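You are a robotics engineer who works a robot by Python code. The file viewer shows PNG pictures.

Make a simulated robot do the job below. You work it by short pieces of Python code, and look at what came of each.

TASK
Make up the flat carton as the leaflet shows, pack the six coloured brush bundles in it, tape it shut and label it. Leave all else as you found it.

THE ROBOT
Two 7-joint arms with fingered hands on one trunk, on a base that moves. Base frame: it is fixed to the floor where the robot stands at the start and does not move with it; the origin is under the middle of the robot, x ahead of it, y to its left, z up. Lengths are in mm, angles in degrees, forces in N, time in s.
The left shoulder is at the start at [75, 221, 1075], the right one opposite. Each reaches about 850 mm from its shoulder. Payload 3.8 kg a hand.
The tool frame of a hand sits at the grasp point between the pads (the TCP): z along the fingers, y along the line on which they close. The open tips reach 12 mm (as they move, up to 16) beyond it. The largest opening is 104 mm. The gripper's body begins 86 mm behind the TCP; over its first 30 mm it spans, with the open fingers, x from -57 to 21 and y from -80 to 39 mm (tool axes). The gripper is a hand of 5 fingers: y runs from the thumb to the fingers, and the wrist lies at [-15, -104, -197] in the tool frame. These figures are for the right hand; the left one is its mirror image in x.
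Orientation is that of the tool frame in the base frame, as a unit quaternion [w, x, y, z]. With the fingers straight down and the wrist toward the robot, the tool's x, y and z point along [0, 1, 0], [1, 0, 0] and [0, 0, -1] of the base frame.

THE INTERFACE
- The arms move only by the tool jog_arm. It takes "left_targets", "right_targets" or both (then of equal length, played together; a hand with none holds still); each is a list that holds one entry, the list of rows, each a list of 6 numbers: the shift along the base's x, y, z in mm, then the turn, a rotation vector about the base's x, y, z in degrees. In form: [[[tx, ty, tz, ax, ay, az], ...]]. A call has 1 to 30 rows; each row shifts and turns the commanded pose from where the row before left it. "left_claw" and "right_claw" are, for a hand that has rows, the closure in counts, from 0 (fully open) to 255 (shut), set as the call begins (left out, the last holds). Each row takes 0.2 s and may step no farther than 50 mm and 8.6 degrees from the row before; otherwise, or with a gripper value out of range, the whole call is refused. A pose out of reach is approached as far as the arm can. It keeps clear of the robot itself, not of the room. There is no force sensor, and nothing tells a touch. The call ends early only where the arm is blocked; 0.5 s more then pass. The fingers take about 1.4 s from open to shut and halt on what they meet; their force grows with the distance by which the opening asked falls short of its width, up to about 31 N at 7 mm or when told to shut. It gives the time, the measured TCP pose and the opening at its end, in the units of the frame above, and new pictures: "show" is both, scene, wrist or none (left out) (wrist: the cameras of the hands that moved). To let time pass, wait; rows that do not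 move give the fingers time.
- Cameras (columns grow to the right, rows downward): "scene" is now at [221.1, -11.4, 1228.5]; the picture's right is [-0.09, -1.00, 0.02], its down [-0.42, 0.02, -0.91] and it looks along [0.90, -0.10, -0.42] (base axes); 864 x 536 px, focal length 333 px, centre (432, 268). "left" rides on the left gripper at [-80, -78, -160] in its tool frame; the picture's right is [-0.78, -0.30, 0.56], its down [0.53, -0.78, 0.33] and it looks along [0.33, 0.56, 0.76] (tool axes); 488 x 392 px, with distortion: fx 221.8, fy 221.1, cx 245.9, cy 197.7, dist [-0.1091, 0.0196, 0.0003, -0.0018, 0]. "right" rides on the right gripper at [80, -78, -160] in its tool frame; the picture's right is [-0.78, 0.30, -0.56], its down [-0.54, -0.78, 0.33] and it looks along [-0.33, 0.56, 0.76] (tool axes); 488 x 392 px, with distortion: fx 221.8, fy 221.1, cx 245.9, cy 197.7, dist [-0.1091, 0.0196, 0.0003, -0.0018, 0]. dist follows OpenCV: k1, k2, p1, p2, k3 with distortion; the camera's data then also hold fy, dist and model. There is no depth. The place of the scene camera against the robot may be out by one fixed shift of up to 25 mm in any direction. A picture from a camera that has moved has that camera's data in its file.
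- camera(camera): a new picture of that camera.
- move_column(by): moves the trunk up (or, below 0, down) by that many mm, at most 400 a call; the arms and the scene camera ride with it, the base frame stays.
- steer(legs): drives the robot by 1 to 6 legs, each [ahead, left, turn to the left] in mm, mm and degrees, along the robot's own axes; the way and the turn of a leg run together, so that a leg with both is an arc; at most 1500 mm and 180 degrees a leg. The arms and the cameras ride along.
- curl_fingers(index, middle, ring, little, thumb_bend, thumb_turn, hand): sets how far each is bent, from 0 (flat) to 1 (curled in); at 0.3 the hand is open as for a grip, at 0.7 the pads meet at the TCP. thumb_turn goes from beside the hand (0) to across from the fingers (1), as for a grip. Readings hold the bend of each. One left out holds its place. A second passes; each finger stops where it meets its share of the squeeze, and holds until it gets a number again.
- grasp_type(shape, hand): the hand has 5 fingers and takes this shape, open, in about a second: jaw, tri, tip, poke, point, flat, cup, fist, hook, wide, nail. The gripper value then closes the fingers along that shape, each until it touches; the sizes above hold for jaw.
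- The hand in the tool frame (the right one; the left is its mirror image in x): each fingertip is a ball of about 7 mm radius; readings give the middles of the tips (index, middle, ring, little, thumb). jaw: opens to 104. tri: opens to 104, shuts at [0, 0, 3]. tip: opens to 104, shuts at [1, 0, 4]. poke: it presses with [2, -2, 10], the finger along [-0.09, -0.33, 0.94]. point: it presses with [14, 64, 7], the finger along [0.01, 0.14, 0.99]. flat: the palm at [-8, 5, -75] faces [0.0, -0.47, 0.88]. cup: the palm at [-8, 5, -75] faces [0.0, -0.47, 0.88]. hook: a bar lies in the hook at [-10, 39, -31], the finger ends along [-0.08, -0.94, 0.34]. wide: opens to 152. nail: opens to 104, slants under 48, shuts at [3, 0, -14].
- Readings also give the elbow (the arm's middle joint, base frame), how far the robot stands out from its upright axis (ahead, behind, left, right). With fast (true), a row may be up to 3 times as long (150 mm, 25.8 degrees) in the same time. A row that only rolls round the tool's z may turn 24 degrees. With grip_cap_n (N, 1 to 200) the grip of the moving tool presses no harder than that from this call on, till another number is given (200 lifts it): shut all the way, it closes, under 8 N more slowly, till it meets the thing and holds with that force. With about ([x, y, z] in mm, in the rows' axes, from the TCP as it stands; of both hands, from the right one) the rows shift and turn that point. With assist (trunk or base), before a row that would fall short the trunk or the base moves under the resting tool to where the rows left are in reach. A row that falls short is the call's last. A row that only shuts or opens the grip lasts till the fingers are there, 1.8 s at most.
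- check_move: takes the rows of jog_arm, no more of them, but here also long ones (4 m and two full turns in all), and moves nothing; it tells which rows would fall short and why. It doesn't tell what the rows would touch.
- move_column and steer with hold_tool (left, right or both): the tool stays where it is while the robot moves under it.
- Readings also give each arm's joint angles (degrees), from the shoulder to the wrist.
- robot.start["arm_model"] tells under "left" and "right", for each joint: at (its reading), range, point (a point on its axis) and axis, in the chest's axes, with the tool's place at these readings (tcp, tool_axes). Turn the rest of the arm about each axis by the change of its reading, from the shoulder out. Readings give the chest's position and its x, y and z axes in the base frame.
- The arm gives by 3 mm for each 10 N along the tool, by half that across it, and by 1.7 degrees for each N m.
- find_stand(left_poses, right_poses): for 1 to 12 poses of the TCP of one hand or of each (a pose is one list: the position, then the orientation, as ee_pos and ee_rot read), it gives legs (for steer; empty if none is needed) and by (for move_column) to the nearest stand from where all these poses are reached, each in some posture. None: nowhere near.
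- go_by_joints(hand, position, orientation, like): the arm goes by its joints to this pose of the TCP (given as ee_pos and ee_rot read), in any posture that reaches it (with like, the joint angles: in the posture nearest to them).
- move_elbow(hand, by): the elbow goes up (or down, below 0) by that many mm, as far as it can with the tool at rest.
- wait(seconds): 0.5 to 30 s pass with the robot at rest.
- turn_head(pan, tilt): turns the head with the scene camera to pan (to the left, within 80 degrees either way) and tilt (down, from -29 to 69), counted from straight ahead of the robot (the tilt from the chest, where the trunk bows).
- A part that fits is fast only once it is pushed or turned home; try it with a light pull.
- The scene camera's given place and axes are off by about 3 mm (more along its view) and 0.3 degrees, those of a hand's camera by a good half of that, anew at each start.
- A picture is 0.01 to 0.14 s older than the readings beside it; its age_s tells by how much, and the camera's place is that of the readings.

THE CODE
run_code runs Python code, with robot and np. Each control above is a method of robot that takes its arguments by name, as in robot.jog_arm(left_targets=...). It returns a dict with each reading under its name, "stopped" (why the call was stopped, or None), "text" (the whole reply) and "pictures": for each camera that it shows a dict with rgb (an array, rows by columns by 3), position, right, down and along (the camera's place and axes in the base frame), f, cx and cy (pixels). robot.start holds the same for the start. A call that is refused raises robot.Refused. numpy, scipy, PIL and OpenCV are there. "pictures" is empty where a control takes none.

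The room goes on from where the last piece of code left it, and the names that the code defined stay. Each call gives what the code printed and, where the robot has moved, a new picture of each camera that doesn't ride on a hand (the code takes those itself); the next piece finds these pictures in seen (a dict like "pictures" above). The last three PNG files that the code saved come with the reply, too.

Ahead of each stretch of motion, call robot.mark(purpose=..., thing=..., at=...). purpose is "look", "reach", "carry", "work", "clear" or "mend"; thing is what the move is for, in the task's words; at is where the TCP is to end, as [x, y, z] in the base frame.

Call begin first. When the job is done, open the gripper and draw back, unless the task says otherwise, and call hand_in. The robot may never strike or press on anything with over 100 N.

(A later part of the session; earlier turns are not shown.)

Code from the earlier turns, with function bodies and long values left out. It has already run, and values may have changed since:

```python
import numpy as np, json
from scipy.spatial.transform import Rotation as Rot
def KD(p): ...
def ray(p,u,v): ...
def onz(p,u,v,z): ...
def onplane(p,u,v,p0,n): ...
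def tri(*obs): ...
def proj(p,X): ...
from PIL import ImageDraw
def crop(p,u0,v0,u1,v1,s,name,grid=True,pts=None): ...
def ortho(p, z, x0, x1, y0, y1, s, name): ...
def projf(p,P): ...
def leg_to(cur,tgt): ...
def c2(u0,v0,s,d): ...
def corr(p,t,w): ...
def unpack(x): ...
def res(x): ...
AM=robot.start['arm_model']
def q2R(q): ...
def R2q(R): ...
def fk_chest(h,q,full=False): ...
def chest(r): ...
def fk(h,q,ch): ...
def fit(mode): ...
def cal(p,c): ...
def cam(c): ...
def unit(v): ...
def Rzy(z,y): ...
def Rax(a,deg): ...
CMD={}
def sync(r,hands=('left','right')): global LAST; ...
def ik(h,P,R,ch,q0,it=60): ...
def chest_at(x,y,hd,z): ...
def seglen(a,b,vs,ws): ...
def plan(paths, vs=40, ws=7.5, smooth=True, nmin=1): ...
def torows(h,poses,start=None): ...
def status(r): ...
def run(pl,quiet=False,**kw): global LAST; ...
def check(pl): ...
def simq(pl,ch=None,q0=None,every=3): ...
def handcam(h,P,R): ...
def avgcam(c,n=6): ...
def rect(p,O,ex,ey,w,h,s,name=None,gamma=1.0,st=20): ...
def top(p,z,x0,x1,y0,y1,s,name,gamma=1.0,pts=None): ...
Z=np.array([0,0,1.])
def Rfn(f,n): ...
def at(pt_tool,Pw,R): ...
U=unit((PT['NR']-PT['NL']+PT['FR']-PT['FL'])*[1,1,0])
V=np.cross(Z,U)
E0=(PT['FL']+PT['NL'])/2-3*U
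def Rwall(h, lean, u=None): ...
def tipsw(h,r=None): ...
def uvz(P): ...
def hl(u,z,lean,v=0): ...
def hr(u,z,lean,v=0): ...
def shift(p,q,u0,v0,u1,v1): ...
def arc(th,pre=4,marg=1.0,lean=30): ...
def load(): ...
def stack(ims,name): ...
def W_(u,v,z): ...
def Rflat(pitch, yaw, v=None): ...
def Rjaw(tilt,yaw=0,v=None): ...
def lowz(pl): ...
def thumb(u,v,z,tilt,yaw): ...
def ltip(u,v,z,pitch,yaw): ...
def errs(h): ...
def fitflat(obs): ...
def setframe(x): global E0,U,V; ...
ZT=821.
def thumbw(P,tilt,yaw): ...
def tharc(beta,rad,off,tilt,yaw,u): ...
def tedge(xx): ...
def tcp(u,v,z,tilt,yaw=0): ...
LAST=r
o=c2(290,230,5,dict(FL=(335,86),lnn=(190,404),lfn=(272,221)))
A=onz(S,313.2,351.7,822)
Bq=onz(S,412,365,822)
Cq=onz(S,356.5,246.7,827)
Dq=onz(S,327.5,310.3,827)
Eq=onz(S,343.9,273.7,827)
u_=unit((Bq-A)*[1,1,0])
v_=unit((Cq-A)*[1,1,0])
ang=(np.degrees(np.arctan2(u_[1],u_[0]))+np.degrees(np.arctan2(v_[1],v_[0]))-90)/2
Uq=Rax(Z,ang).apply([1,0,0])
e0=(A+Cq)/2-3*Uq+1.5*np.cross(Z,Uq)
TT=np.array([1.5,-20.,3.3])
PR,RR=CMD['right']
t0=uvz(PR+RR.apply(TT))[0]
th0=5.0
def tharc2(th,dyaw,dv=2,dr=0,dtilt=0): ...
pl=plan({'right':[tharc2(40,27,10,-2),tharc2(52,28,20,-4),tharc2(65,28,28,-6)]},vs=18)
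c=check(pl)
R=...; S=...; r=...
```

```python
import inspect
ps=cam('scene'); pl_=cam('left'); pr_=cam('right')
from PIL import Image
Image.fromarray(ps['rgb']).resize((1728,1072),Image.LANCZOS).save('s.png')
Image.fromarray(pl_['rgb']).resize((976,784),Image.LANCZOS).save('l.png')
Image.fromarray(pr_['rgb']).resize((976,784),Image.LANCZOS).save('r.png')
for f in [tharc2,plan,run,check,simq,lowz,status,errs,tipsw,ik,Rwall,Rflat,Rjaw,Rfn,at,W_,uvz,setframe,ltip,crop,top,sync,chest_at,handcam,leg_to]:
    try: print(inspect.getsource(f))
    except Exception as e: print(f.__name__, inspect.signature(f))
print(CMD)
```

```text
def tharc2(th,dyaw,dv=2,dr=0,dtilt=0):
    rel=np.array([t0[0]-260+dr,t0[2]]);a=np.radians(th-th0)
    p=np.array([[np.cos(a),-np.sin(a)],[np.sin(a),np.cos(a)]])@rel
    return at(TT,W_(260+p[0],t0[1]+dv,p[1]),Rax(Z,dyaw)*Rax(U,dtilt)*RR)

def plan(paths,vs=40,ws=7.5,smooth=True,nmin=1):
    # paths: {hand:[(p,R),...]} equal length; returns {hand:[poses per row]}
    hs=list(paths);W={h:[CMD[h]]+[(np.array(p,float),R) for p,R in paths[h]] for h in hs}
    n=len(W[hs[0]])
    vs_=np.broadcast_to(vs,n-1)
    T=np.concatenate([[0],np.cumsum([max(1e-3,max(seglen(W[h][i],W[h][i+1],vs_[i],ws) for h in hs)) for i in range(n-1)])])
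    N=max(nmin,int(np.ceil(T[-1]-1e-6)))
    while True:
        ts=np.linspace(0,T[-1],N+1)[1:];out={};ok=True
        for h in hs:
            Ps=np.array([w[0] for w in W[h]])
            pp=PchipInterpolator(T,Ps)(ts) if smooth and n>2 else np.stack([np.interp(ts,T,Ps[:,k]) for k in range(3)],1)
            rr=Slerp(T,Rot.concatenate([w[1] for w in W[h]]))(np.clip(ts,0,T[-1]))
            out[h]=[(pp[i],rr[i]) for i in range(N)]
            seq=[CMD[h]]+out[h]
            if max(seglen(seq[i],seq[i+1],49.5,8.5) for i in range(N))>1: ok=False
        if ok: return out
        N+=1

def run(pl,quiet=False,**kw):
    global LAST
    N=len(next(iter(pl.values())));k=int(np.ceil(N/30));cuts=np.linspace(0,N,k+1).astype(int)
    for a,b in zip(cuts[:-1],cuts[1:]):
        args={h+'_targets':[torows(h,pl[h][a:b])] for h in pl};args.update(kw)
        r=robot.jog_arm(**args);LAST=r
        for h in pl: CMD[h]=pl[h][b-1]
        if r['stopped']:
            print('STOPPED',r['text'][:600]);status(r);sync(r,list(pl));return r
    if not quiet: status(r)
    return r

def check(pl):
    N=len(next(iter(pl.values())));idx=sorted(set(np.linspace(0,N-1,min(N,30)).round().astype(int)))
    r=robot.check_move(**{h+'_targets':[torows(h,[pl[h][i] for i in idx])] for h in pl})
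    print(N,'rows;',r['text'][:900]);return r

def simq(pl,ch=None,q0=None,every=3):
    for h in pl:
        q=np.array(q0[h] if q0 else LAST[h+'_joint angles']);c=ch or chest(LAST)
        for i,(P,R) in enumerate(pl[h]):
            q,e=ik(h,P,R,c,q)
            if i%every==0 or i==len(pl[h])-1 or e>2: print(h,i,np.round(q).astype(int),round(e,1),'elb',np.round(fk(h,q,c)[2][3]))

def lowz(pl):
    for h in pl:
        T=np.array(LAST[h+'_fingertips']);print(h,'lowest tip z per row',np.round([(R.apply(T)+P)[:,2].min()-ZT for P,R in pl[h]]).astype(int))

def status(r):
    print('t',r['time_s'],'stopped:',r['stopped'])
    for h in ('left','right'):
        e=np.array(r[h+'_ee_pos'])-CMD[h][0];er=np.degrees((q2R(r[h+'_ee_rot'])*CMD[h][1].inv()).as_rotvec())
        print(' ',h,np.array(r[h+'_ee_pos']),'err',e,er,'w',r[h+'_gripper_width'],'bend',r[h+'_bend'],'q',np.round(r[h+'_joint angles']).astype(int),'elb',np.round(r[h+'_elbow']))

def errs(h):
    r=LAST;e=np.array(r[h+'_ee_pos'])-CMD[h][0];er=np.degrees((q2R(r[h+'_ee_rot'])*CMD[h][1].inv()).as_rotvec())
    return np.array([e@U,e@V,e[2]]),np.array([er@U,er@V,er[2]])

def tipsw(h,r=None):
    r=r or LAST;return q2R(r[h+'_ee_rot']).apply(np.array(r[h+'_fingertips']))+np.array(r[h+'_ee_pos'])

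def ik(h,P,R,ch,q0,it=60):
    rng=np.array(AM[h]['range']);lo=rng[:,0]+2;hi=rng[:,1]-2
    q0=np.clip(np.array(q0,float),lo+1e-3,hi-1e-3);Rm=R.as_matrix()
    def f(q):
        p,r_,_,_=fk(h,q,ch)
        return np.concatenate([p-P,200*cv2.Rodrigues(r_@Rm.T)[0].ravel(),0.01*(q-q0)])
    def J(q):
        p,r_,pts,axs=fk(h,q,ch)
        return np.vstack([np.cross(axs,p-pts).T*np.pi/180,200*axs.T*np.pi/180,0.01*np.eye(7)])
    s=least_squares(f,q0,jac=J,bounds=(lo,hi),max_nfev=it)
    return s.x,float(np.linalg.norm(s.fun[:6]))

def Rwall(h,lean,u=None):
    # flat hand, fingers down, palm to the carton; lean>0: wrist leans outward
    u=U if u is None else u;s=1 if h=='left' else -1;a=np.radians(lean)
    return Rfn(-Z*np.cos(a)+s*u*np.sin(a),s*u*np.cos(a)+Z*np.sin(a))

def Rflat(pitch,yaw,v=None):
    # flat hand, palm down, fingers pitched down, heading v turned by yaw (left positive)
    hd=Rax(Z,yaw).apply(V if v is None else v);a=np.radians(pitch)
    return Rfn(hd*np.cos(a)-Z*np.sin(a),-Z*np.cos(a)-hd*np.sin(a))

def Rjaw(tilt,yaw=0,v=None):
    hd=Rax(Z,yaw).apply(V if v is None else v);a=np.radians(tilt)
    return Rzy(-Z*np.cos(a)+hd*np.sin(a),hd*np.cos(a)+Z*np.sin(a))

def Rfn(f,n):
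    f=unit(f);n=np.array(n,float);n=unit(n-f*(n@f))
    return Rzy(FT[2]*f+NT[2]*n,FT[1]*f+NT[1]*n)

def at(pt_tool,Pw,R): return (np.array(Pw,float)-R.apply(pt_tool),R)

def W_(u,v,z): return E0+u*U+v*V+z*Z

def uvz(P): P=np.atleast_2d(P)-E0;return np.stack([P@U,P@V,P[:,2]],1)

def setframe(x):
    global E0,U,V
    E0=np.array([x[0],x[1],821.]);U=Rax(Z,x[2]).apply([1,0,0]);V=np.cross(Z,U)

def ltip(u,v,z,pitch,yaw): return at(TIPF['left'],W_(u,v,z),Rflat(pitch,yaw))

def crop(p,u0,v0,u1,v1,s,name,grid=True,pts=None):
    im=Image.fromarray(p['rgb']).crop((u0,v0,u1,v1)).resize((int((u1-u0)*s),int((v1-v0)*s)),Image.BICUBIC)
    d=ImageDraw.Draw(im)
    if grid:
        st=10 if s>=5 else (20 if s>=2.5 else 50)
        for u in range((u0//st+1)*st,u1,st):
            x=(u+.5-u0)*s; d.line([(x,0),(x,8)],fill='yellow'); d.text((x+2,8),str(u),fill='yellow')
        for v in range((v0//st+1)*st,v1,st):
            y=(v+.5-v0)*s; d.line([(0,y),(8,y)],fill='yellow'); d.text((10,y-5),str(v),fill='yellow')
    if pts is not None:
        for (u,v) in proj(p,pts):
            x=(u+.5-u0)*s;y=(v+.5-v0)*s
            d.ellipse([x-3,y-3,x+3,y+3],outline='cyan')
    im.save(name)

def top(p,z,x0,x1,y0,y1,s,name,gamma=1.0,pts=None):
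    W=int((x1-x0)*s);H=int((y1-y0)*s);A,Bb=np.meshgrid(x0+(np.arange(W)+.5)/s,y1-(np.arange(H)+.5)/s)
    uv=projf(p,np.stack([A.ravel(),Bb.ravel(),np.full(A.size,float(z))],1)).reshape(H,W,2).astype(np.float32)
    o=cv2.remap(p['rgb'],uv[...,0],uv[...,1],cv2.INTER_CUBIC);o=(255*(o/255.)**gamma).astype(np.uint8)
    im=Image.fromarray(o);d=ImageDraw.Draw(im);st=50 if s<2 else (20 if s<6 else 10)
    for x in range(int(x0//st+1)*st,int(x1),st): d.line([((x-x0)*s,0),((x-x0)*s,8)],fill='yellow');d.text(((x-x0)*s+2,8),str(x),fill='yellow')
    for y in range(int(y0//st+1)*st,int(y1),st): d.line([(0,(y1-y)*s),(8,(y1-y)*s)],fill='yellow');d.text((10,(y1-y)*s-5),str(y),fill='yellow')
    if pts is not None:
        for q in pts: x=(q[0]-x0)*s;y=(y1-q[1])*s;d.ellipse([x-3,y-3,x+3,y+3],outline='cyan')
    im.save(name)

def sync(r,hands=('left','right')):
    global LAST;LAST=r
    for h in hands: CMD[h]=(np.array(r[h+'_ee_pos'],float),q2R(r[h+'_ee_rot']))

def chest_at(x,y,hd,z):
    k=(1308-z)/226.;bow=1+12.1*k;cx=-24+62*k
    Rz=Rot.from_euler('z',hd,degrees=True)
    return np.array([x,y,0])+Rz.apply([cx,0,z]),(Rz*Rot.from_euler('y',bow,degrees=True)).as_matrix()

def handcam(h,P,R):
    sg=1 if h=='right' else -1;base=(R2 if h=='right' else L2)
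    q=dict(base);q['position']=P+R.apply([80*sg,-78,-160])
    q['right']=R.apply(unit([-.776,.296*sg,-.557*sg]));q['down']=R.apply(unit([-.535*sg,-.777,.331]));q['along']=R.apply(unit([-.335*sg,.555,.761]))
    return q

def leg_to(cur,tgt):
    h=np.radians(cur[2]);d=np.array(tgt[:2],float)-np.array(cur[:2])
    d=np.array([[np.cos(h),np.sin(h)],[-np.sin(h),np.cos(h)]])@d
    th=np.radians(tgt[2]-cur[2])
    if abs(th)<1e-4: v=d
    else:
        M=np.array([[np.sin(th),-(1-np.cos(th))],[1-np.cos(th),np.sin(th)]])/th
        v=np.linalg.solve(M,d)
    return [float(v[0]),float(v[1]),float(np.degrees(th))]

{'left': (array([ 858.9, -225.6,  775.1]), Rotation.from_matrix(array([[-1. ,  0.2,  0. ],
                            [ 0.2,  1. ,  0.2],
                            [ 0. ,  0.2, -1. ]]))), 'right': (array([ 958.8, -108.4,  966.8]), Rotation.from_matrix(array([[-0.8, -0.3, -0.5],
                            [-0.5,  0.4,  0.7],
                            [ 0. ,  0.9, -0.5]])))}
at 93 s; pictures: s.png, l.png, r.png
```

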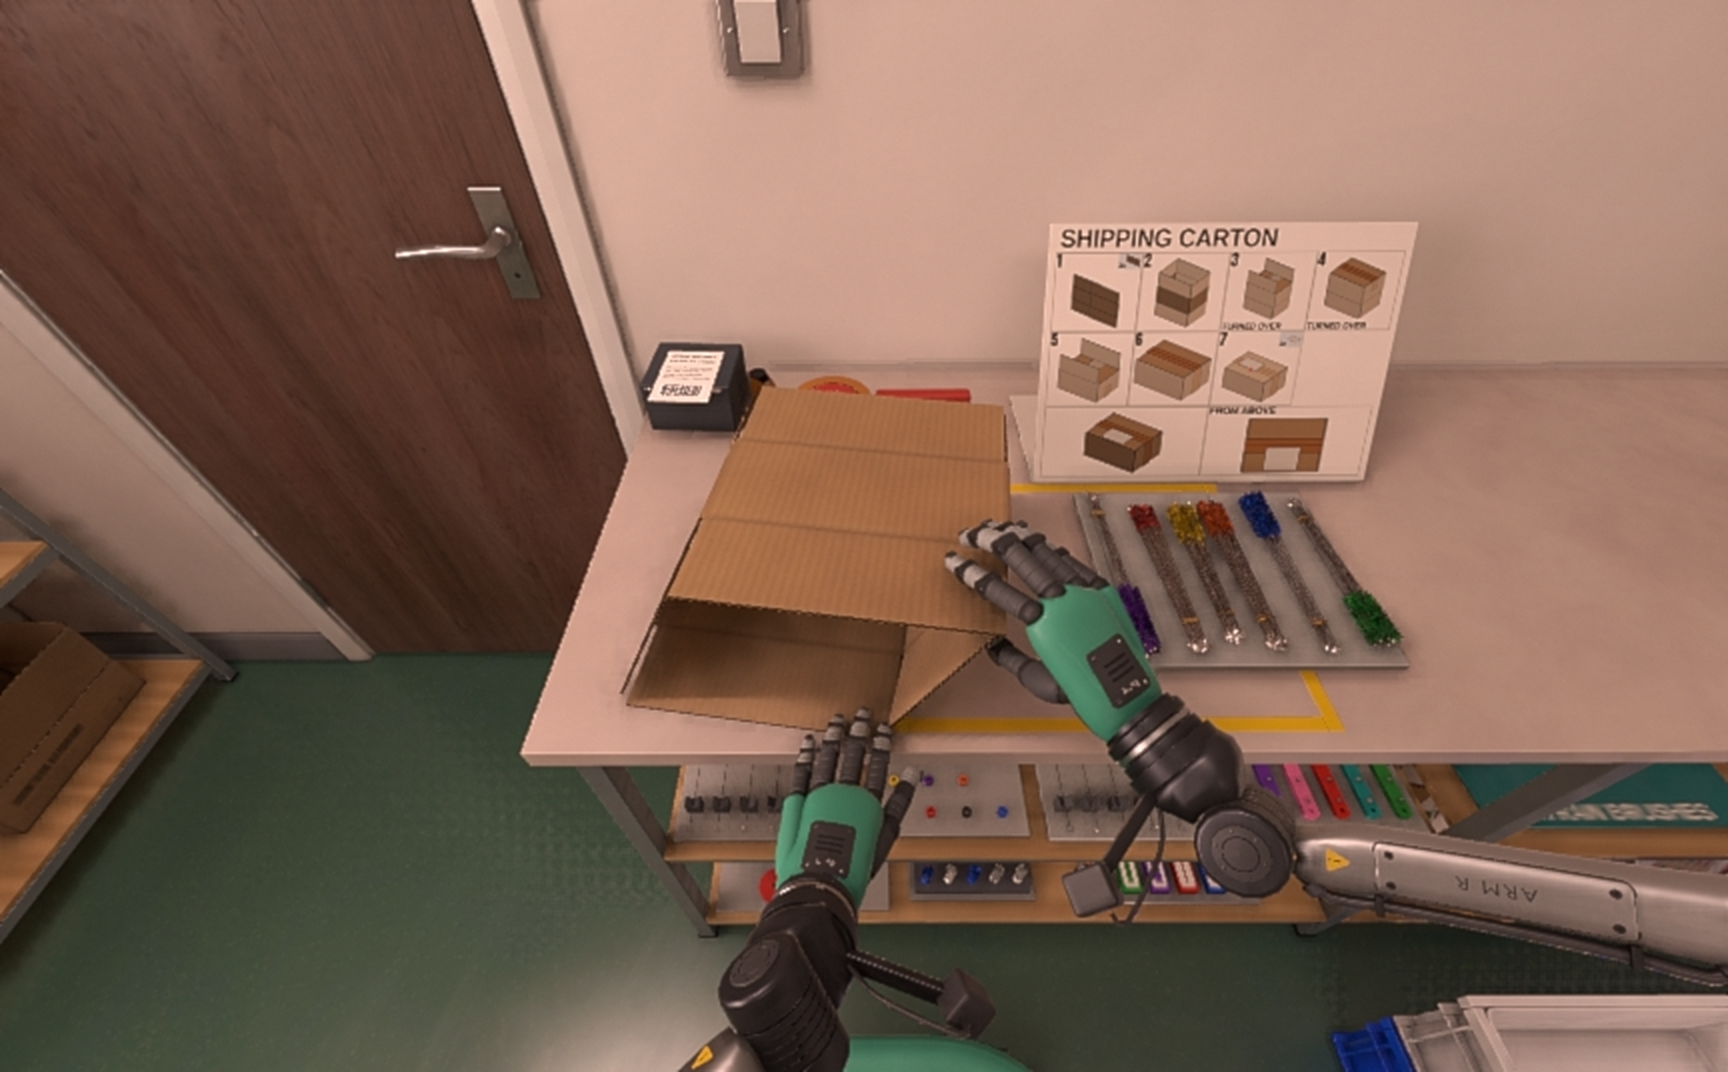

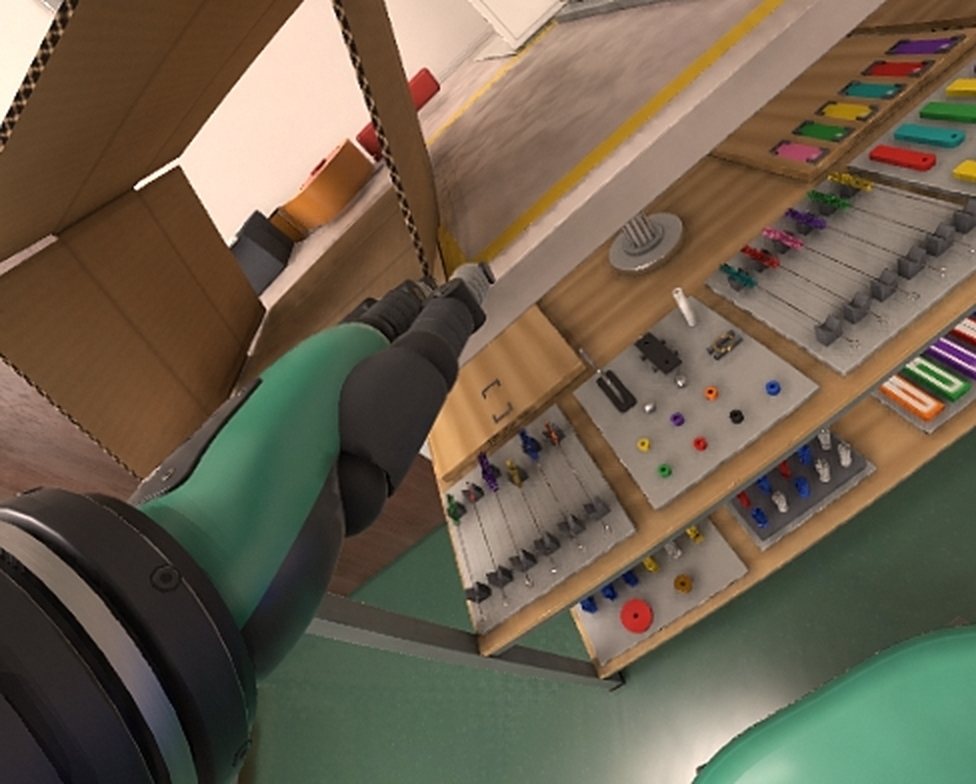

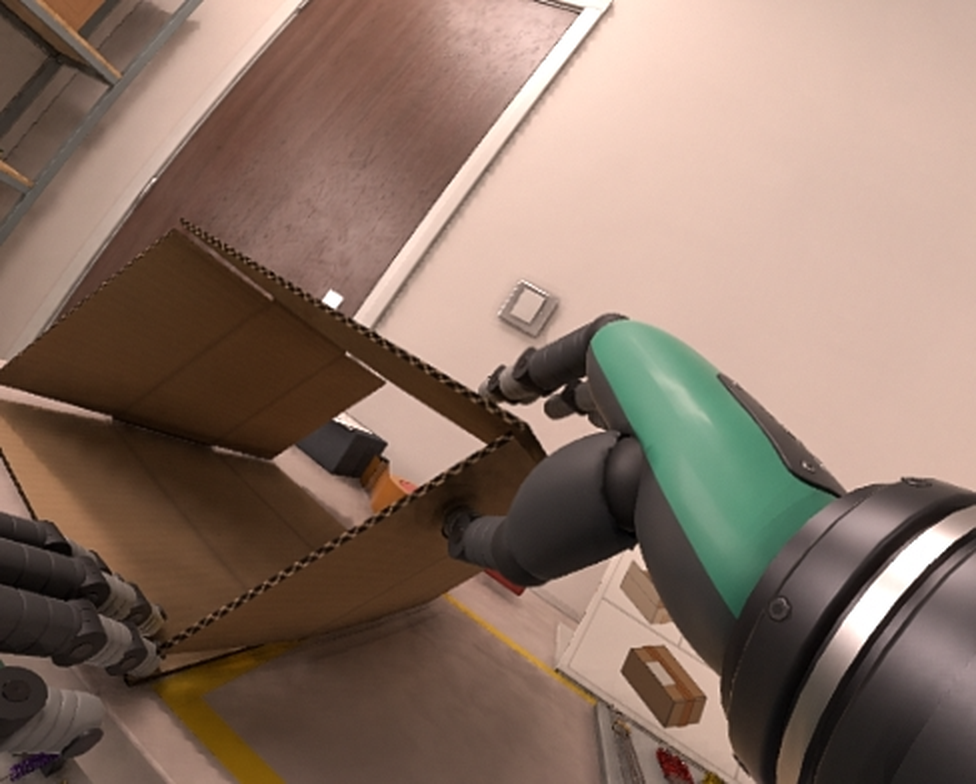

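```python
np.set_printoptions(precision=1,suppress=True,linewidth=200)
print('t0',t0,'th0',th0,'TT',TT)
print('right tips uvz\n',uvz(tipsw('right')));print('left tips uvz\n',uvz(tipsw('left')))
Tt=np.array(LAST['right_fingertips'])
print(Tt)
camL=handcam('left',*CMD['left'])['position'];print('camL',camL)
for th,dy,dv,dr,dt in [(65,28,28,-6,0),(80,28,28,-6,0),(95,28,28,-6,0),(110,28,28,-6,0),(125,28,28,-6,0),(95,40,28,-6,0),(125,40,28,-6,0)]:
    P,R=tharc2(th,dy,dv,dr,dt)
    w=uvz(R.apply(Tt)+P)
    c=handcam('right',P,R)['position']
    q,e=ik('right',P,R,chest(LAST),LAST['right_joint angles'])
    print(th,dy,'P',P,'thumb',w[4],'index',w[0],'little',w[3],'topz',round(180*np.sin(np.radians(th-6))+3),'cam',c,round(np.linalg.norm(c-camL)),np.round(q),round(e,1))
print(LAST['left_elbow'],LAST['right_elbow'])
print({h:np.array(AM[h]['range']) for h in AM})
```

```text
t0 [ 405.5 -134.2   12. ] th0 5.0 TT [  1.5 -20.    3.3]
right tips uvz
 [[ 291.8  -86.8  187.3]
 [ 301.5  -69.6  198.2]
 [ 316.6  -59.7  200.7]
 [ 339.9  -63.5  207.9]
 [ 321.3 -108.9  131.6]]
left tips uvz
 [[ 249.7 -141.6    7.9]
 [ 227.1 -130.6    6.9]
 [ 206.3 -139.9    7.6]
 [ 184.6 -165.5   10.7]
 [ 278.4 -185.5   21.1]]
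[[  7.8  45.3   6. ]
 [-11.   57.7   5.8]
 [-28.8  58.4   2. ]
 [-43.4  55.2 -17.6]
 [  1.3 -21.1   2.8]]
camL [ 918.2 -347.9  915.2]
65 28 P [ 958.8 -108.4  966.8] thumb [ 320.2 -106.8  126.1] index [291.  -84.7 182. ] little [339.2 -61.5 202.4] topz 157 cam [ 988.3 -300.9  979.3] 106 [ 38.  60. -89. 115. -91. -46. 139.] 0.0
80 28 P [ 924.4 -102.6  977.9] thumb [ 285.3 -106.8  137.2] index [256.2 -84.7 193.1] little [304.3 -61.5 213.5] topz 176 cam [ 953.9 -295.1  990.3] 98 [ 38.  56. -88. 116. -84. -45. 132.] 0.0
95 28 P [888.4 -96.5 979.5] thumb [ 248.8 -106.8  138.8] index [219.7 -84.7 194.7] little [267.8 -61.5 215.1] topz 183 cam [ 917.9 -289.   991.9] 97 [ 39.  49. -88. 114. -79. -45. 125.] 0.0
110 28 P [853.2 -90.5 971.6] thumb [ 213.1 -106.8  131. ] index [184.  -84.7 186.9] little [232.1 -61.5 207.2] topz 178 cam [ 882.7 -283.   984.1] 101 [ 39.  42. -88. 110. -77. -46. 121.] 0.0
125 28 P [821.2 -85.1 954.8] thumb [ 180.6 -106.8  114.1] index [151.5 -84.7 170. ] little [199.7 -61.5 190.4] topz 160 cam [ 850.7 -277.6  967.2] 110 [ 38.  35. -88. 103. -78. -46. 121.] 0.0
95 40 P [887.  -97.2 979.5] thumb [ 248.9 -106.6  138.8] index [215.8 -91.1 194.7] little [258.1 -58.3 215.1] topz 183 cam [ 955.9 -279.4  991.9] 110 [ 45.  52. -91. 110. -96. -36. 147.] 0.0
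125 40 P [819.8 -85.8 954.8] thumb [ 180.7 -106.6  114.1] index [147.7 -91.1 170. ] little [189.9 -58.3 190.4] topz 160 cam [ 888.7 -268.   967.2] 100 [ 44.  39. -91. 101. -91. -37. 140.] 0.0
[571.1, -577.1, 1009.2] [1340.6, -426.5, 1146.3]
{'left': array([[ -66.,  170.],
       [ -23.,  147.],
       [-147.,  147.],
       [   2.,  144.],
       [-164.,  164.],
       [-115.,  115.],
       [-172.,  172.]]), 'right': array([[ -66.,  170.],
       [ -23.,  147.],
       [-147.,  147.],
       [   2.,  144.],
       [-164.,  164.],
       [-115.,  115.],
       [-172.,  172.]])}
at 93 s; pictures: none, as the robot has not moved
```

```python
wp=[tharc2(th,dy,28,dr) for th,dy,dr in [(75,30,-4),(85,33,-2),(96,35,0)]]
robot.mark(purpose='work',thing='carton',at=[float(v) for v in wp[-1][0]])
pl=plan({'right':wp},vs=18)
r=run(pl)
print(errs('right'),errs('left'))
def shots(n=('scene','left','right'),s=2):
    o={}
    for c in n:
        p=cam(c);o[c]=p
        Image.fromarray(p['rgb']).resize((p['rgb'].shape[1]*s,p['rgb'].shape[0]*s),Image.LANCZOS).save(c[0]+'.png')
    return o
o=shots()
```

```text
t 94.4 stopped: None
  left [ 860.4 -223.1  782.3] err [1.5 2.5 7.2] [ 2.  -0.3  0. ] w 0.0 bend [0.0, 0.0, 0.0, 0.02, 0.7, 0.0] q [-17  20 -45 112 -42 -49  58] elb [ 572. -574. 1010.]
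  right [886.4 -97.6 988.6] err [ 1.3 -1.1  3.3] [ 0.2 -0.4  0.1] w 53.3 bend [0.37, 0.3, 0.3, 0.32, 0.59, 1.0] q [ 42  52 -89 114 -86 -39 135] elb [1314. -389. 1130.]
(array([ 1.5, -0.9,  3.3]), array([ 0.2, -0.4,  0.1])) (array([1.1, 2.8, 7.2]), array([2.1, 0.1, 0. ]))
at 94 s; pictures: scene, s.png, l.png, r.png
```

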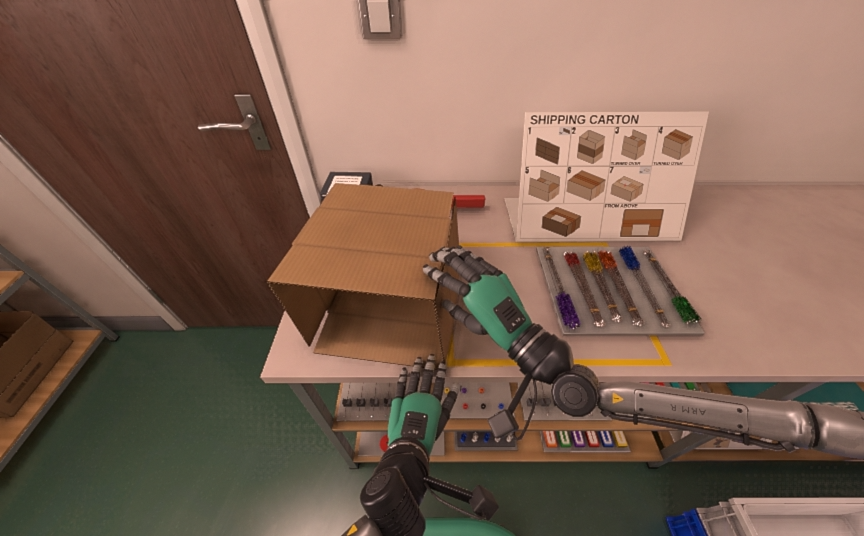

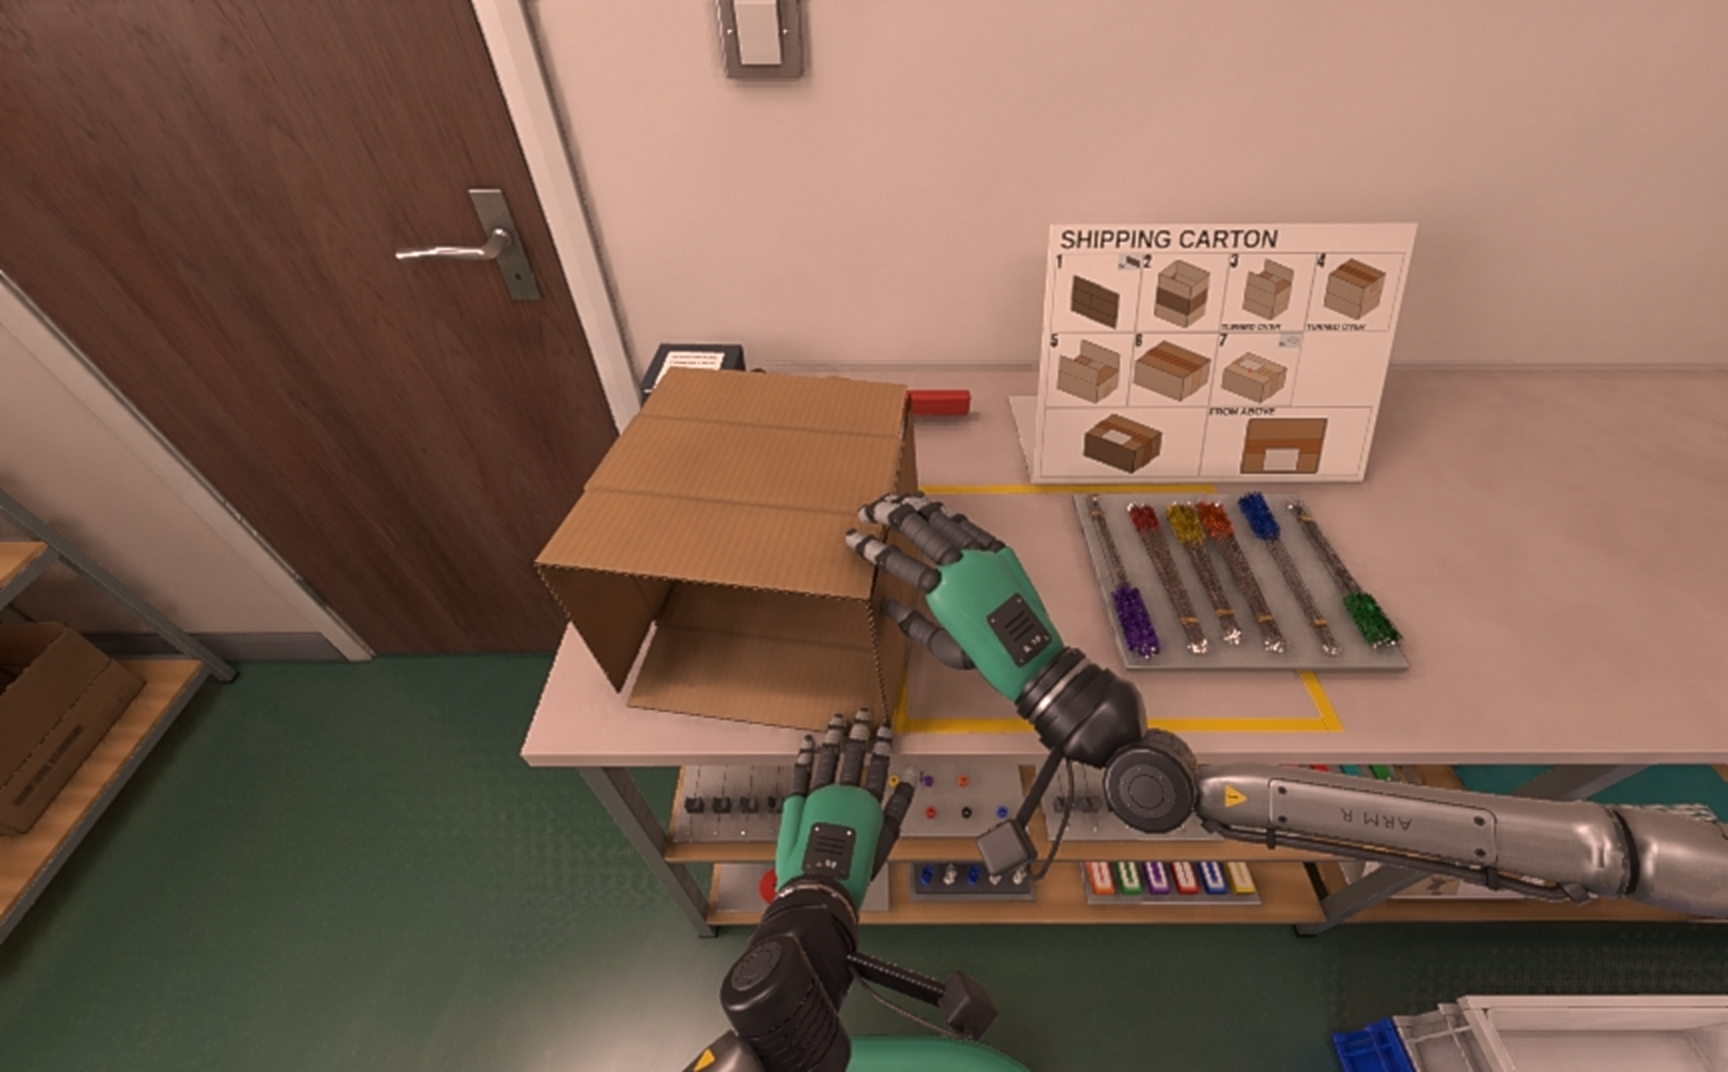

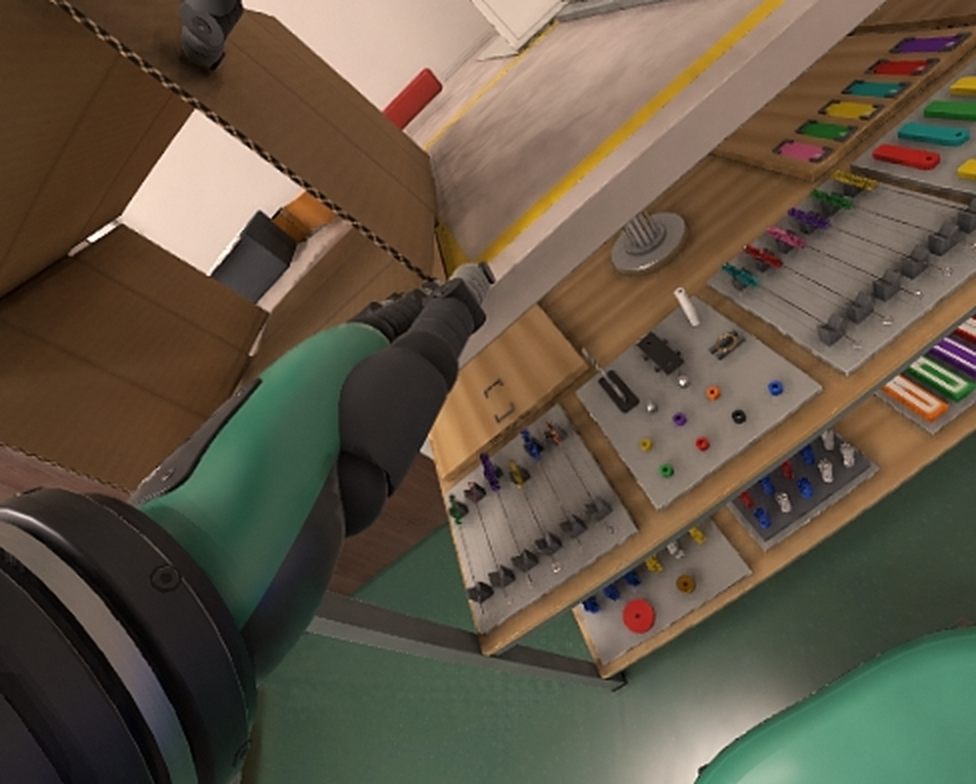

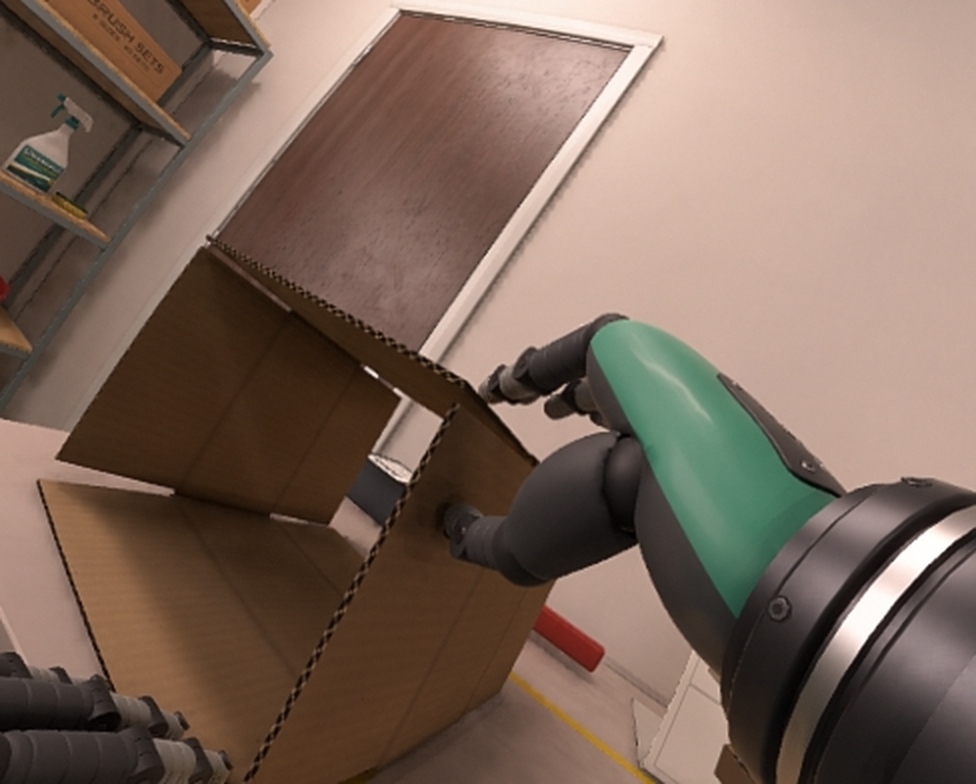

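```python
BL,BW,BH,FL=260.,180.,110.,90.
def boxmodel(C,R,th=90,top=(0,0,0,0),bot=(0,0,0,0)):
    # walls: 0: -Y long, 1: +X short, 2: +Y long, 3: -X short ; flap angle >0 is inward. C centre, R box->world
    a=np.radians(th);d=BW*np.array([np.cos(a),np.sin(a),0]);e=np.array([BL,0,0])
    c=np.array([0*e,e,e+d,d]);c=c-c.mean(0);M={}
    for i in range(4):
        p,q=c[i],c[(i+1)%4];n=np.cross([0,0,1],unit(q-p))
        M['w%d'%i]=[p-Z*BH/2,q-Z*BH/2,q+Z*BH/2,p+Z*BH/2]
        for s,an,nm in((1,top,'t'),(-1,bot,'b')):
            if an is None or an[i] is None: continue
            f=np.radians(an[i]);h=s*Z*(BH/2+(0 if i%2 else 3));v=FL*(s*Z*np.cos(f)+n*np.sin(f));t=unit(q-p)*2
            M[nm+str(i)]=[p+h+t,q+h-t,q+h+v-t,p+h+v+t]
    return {k:R.apply(np.array(v))+C for k,v in M.items()}
def overlay(p,M,name,s=2,box=None,extra=None):
    h,w=p['rgb'].shape[:2];u0,v0,u1,v1=box or (0,0,w,h)
    im=Image.fromarray(p['rgb']).crop((u0,v0,u1,v1)).resize((int((u1-u0)*s),int((v1-v0)*s)),Image.BICUBIC);d=ImageDraw.Draw(im)
    for k,Q in M.items():
        for i in range(len(Q)):
            P=np.linspace(Q[i],Q[(i+1)%len(Q)],16)
            ok=(P-p['position'])@p['along']>30
            x=((P-p['position'])@p['right']);y=((P-p['position'])@p['down']);ok&=np.hypot(x,y)<1.9*((P-p['position'])@p['along'])
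            if ok.sum()<2: continue
            uv=(np.array(projf(p,P[ok]))+.5-[u0,v0])*s
            for a in uv: d.ellipse([a[0]-1,a[1]-1,a[0]+1,a[1]+1],fill='cyan' if k[0]=='w' else 'lime')
    if extra is not None:
        for a in (np.array(projf(p,np.atleast_2d(extra)))+.5-[u0,v0])*s: d.ellipse([a[0]-3,a[1]-3,a[0]+3,a[1]+3],outline='magenta')
    st=10 if s>=5 else (20 if s>=2.5 else 50)
    for u in range((u0//st+1)*st,u1,st): x=(u+.5-u0)*s; d.line([(x,0),(x,8)],fill='yellow'); d.text((x+2,8),str(u),fill='yellow')
    for v in range((v0//st+1)*st,v1,st): y=(v+.5-v0)*s; d.line([(0,y),(8,y)],fill='yellow'); d.text((10,y-5),str(v),fill='yellow')
    im.save(name)
def lying(th):
    a=np.radians(th);return W_(130+90*np.cos(a),0,1.5+90*np.sin(a)),Rot.from_matrix(np.array([U,Z,-V]).T)
for nm,(u,v) in {'topNL':(538/2,563/2),'topNR':(870/2,598/2),'topFL':(672/2,368/2),'topFR':(907/2,385/2)}.items():
    print(nm,uvz(onz(o['scene'],u,v,ZT+183)))
M=boxmodel(*lying(96),96,top=(0,3,0,-8))
overlay(o['scene'],M,'s.png',4,(240,160,520,400));overlay(o['right'],M,'r.png',2);overlay(o['left'],M,'l.png',2)
```

```text
topNL [[ -25.3 -129.3  183. ]]
topNR [[ 234.5 -127.5  183. ]]
topFL [[-12.9 146.4 183. ]]
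topFR [[235.5 149.7 183. ]]
at 94 s; pictures: s.png, r.png, l.png
```

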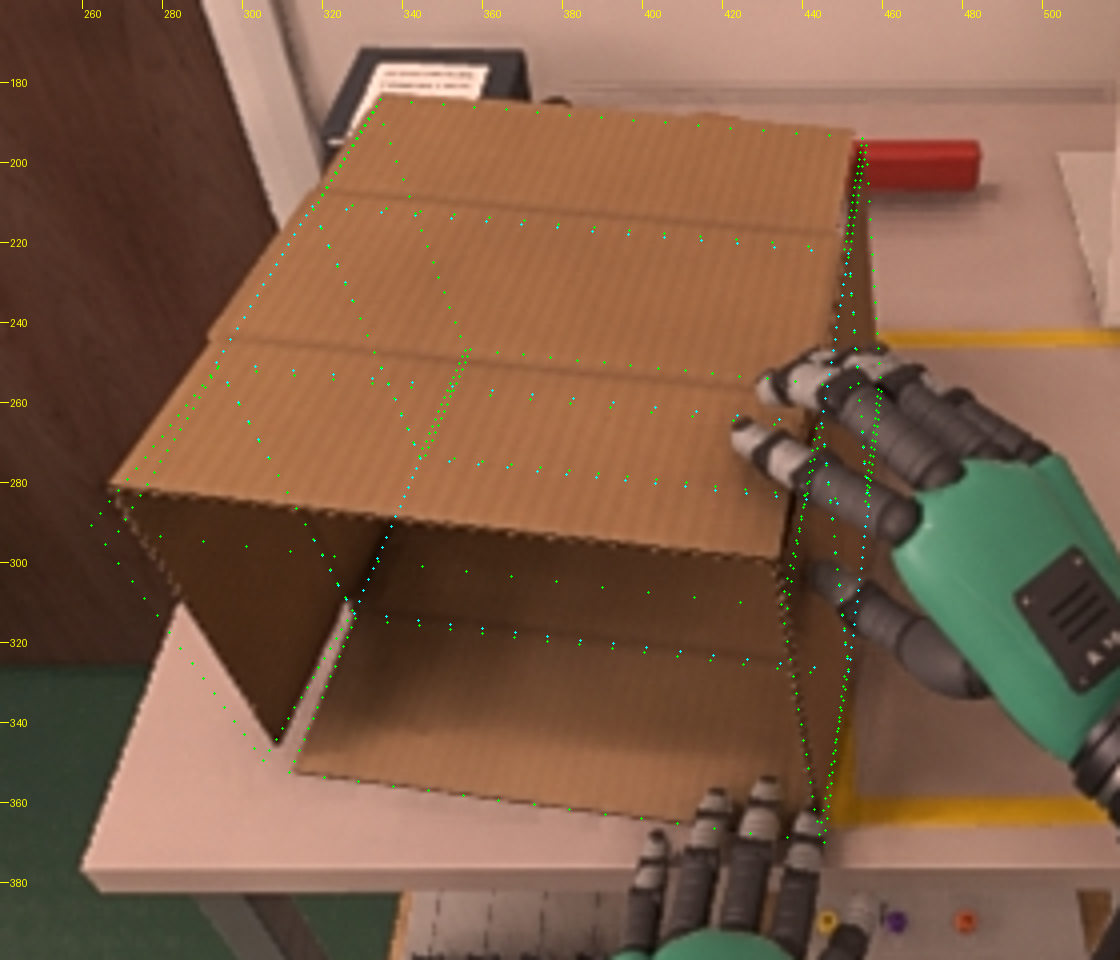

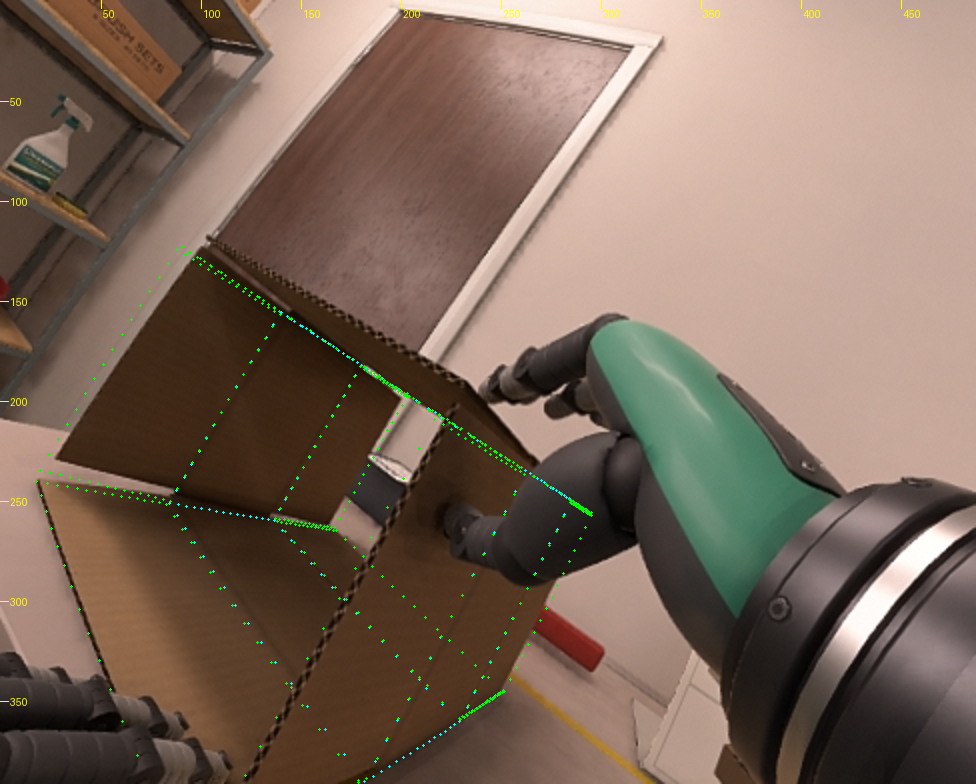

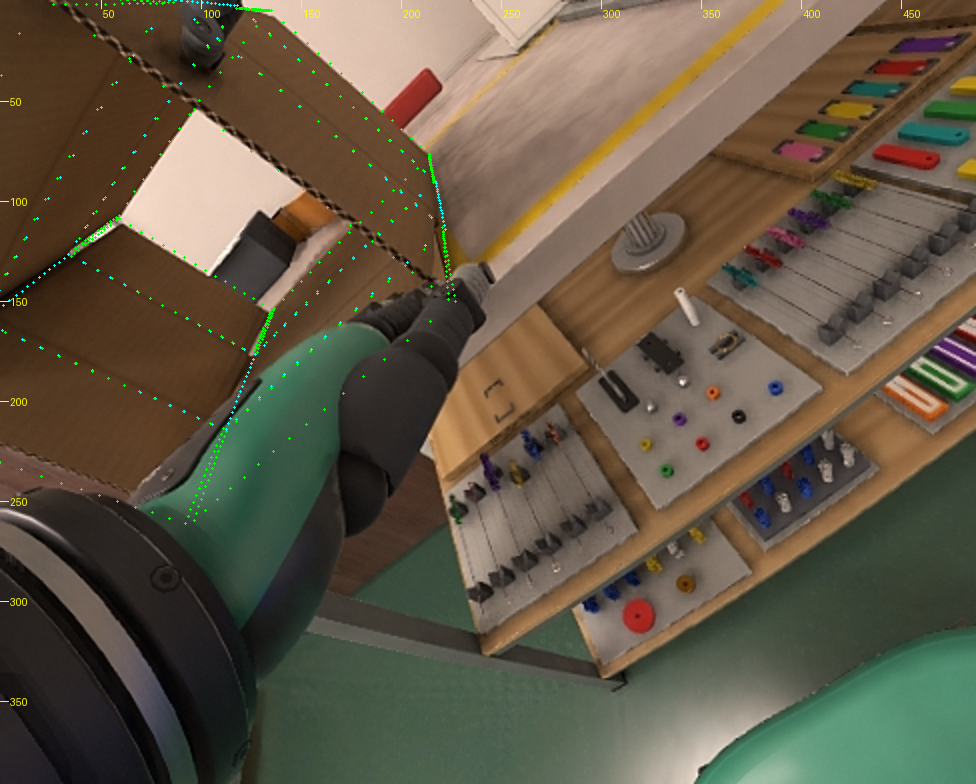

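```python
wp=[tharc2(th,dy,28,dr) for th,dy,dr in [(106,35,0),(118,35,0)]]
robot.mark(purpose='work',thing='carton',at=[float(v) for v in wp[-1][0]])
r=run(plan({'right':wp},vs=18))
o=shots()
print(errs('right'),errs('left'))
M=boxmodel(*lying(118),118,top=(0,0,-7,-8))
overlay(o['scene'],M,'s.png',4,(200,160,520,400));overlay(o['right'],M,'r.png',2)
```

```text
t 95.7 stopped: None
  left [ 859.9 -223.1  782.8] err [1.  2.5 7.7] [ 2.1  0.1 -0.2] w 0.0 bend [0.0, 0.0, 0.0, 0.02, 0.7, 0.0] q [-17  20 -45 112 -41 -49  57] elb [ 571. -573. 1011.]
  right [835.7 -89.  972.3] err [ 3.2 -1.5  3.1] [ 0.1 -0.4  0. ] w 51.2 bend [0.37, 0.3, 0.3, 0.31, 0.6, 1.0] q [ 42  42 -89 107 -83 -40 129] elb [1272. -368. 1104.]
(array([ 3.4, -0.9,  3.1]), array([ 0.2, -0.3,  0. ])) (array([0.6, 2.7, 7.7]), array([ 2. ,  0.5, -0.2]))
at 96 s; pictures: scene, l.png, s.png, r.png
```

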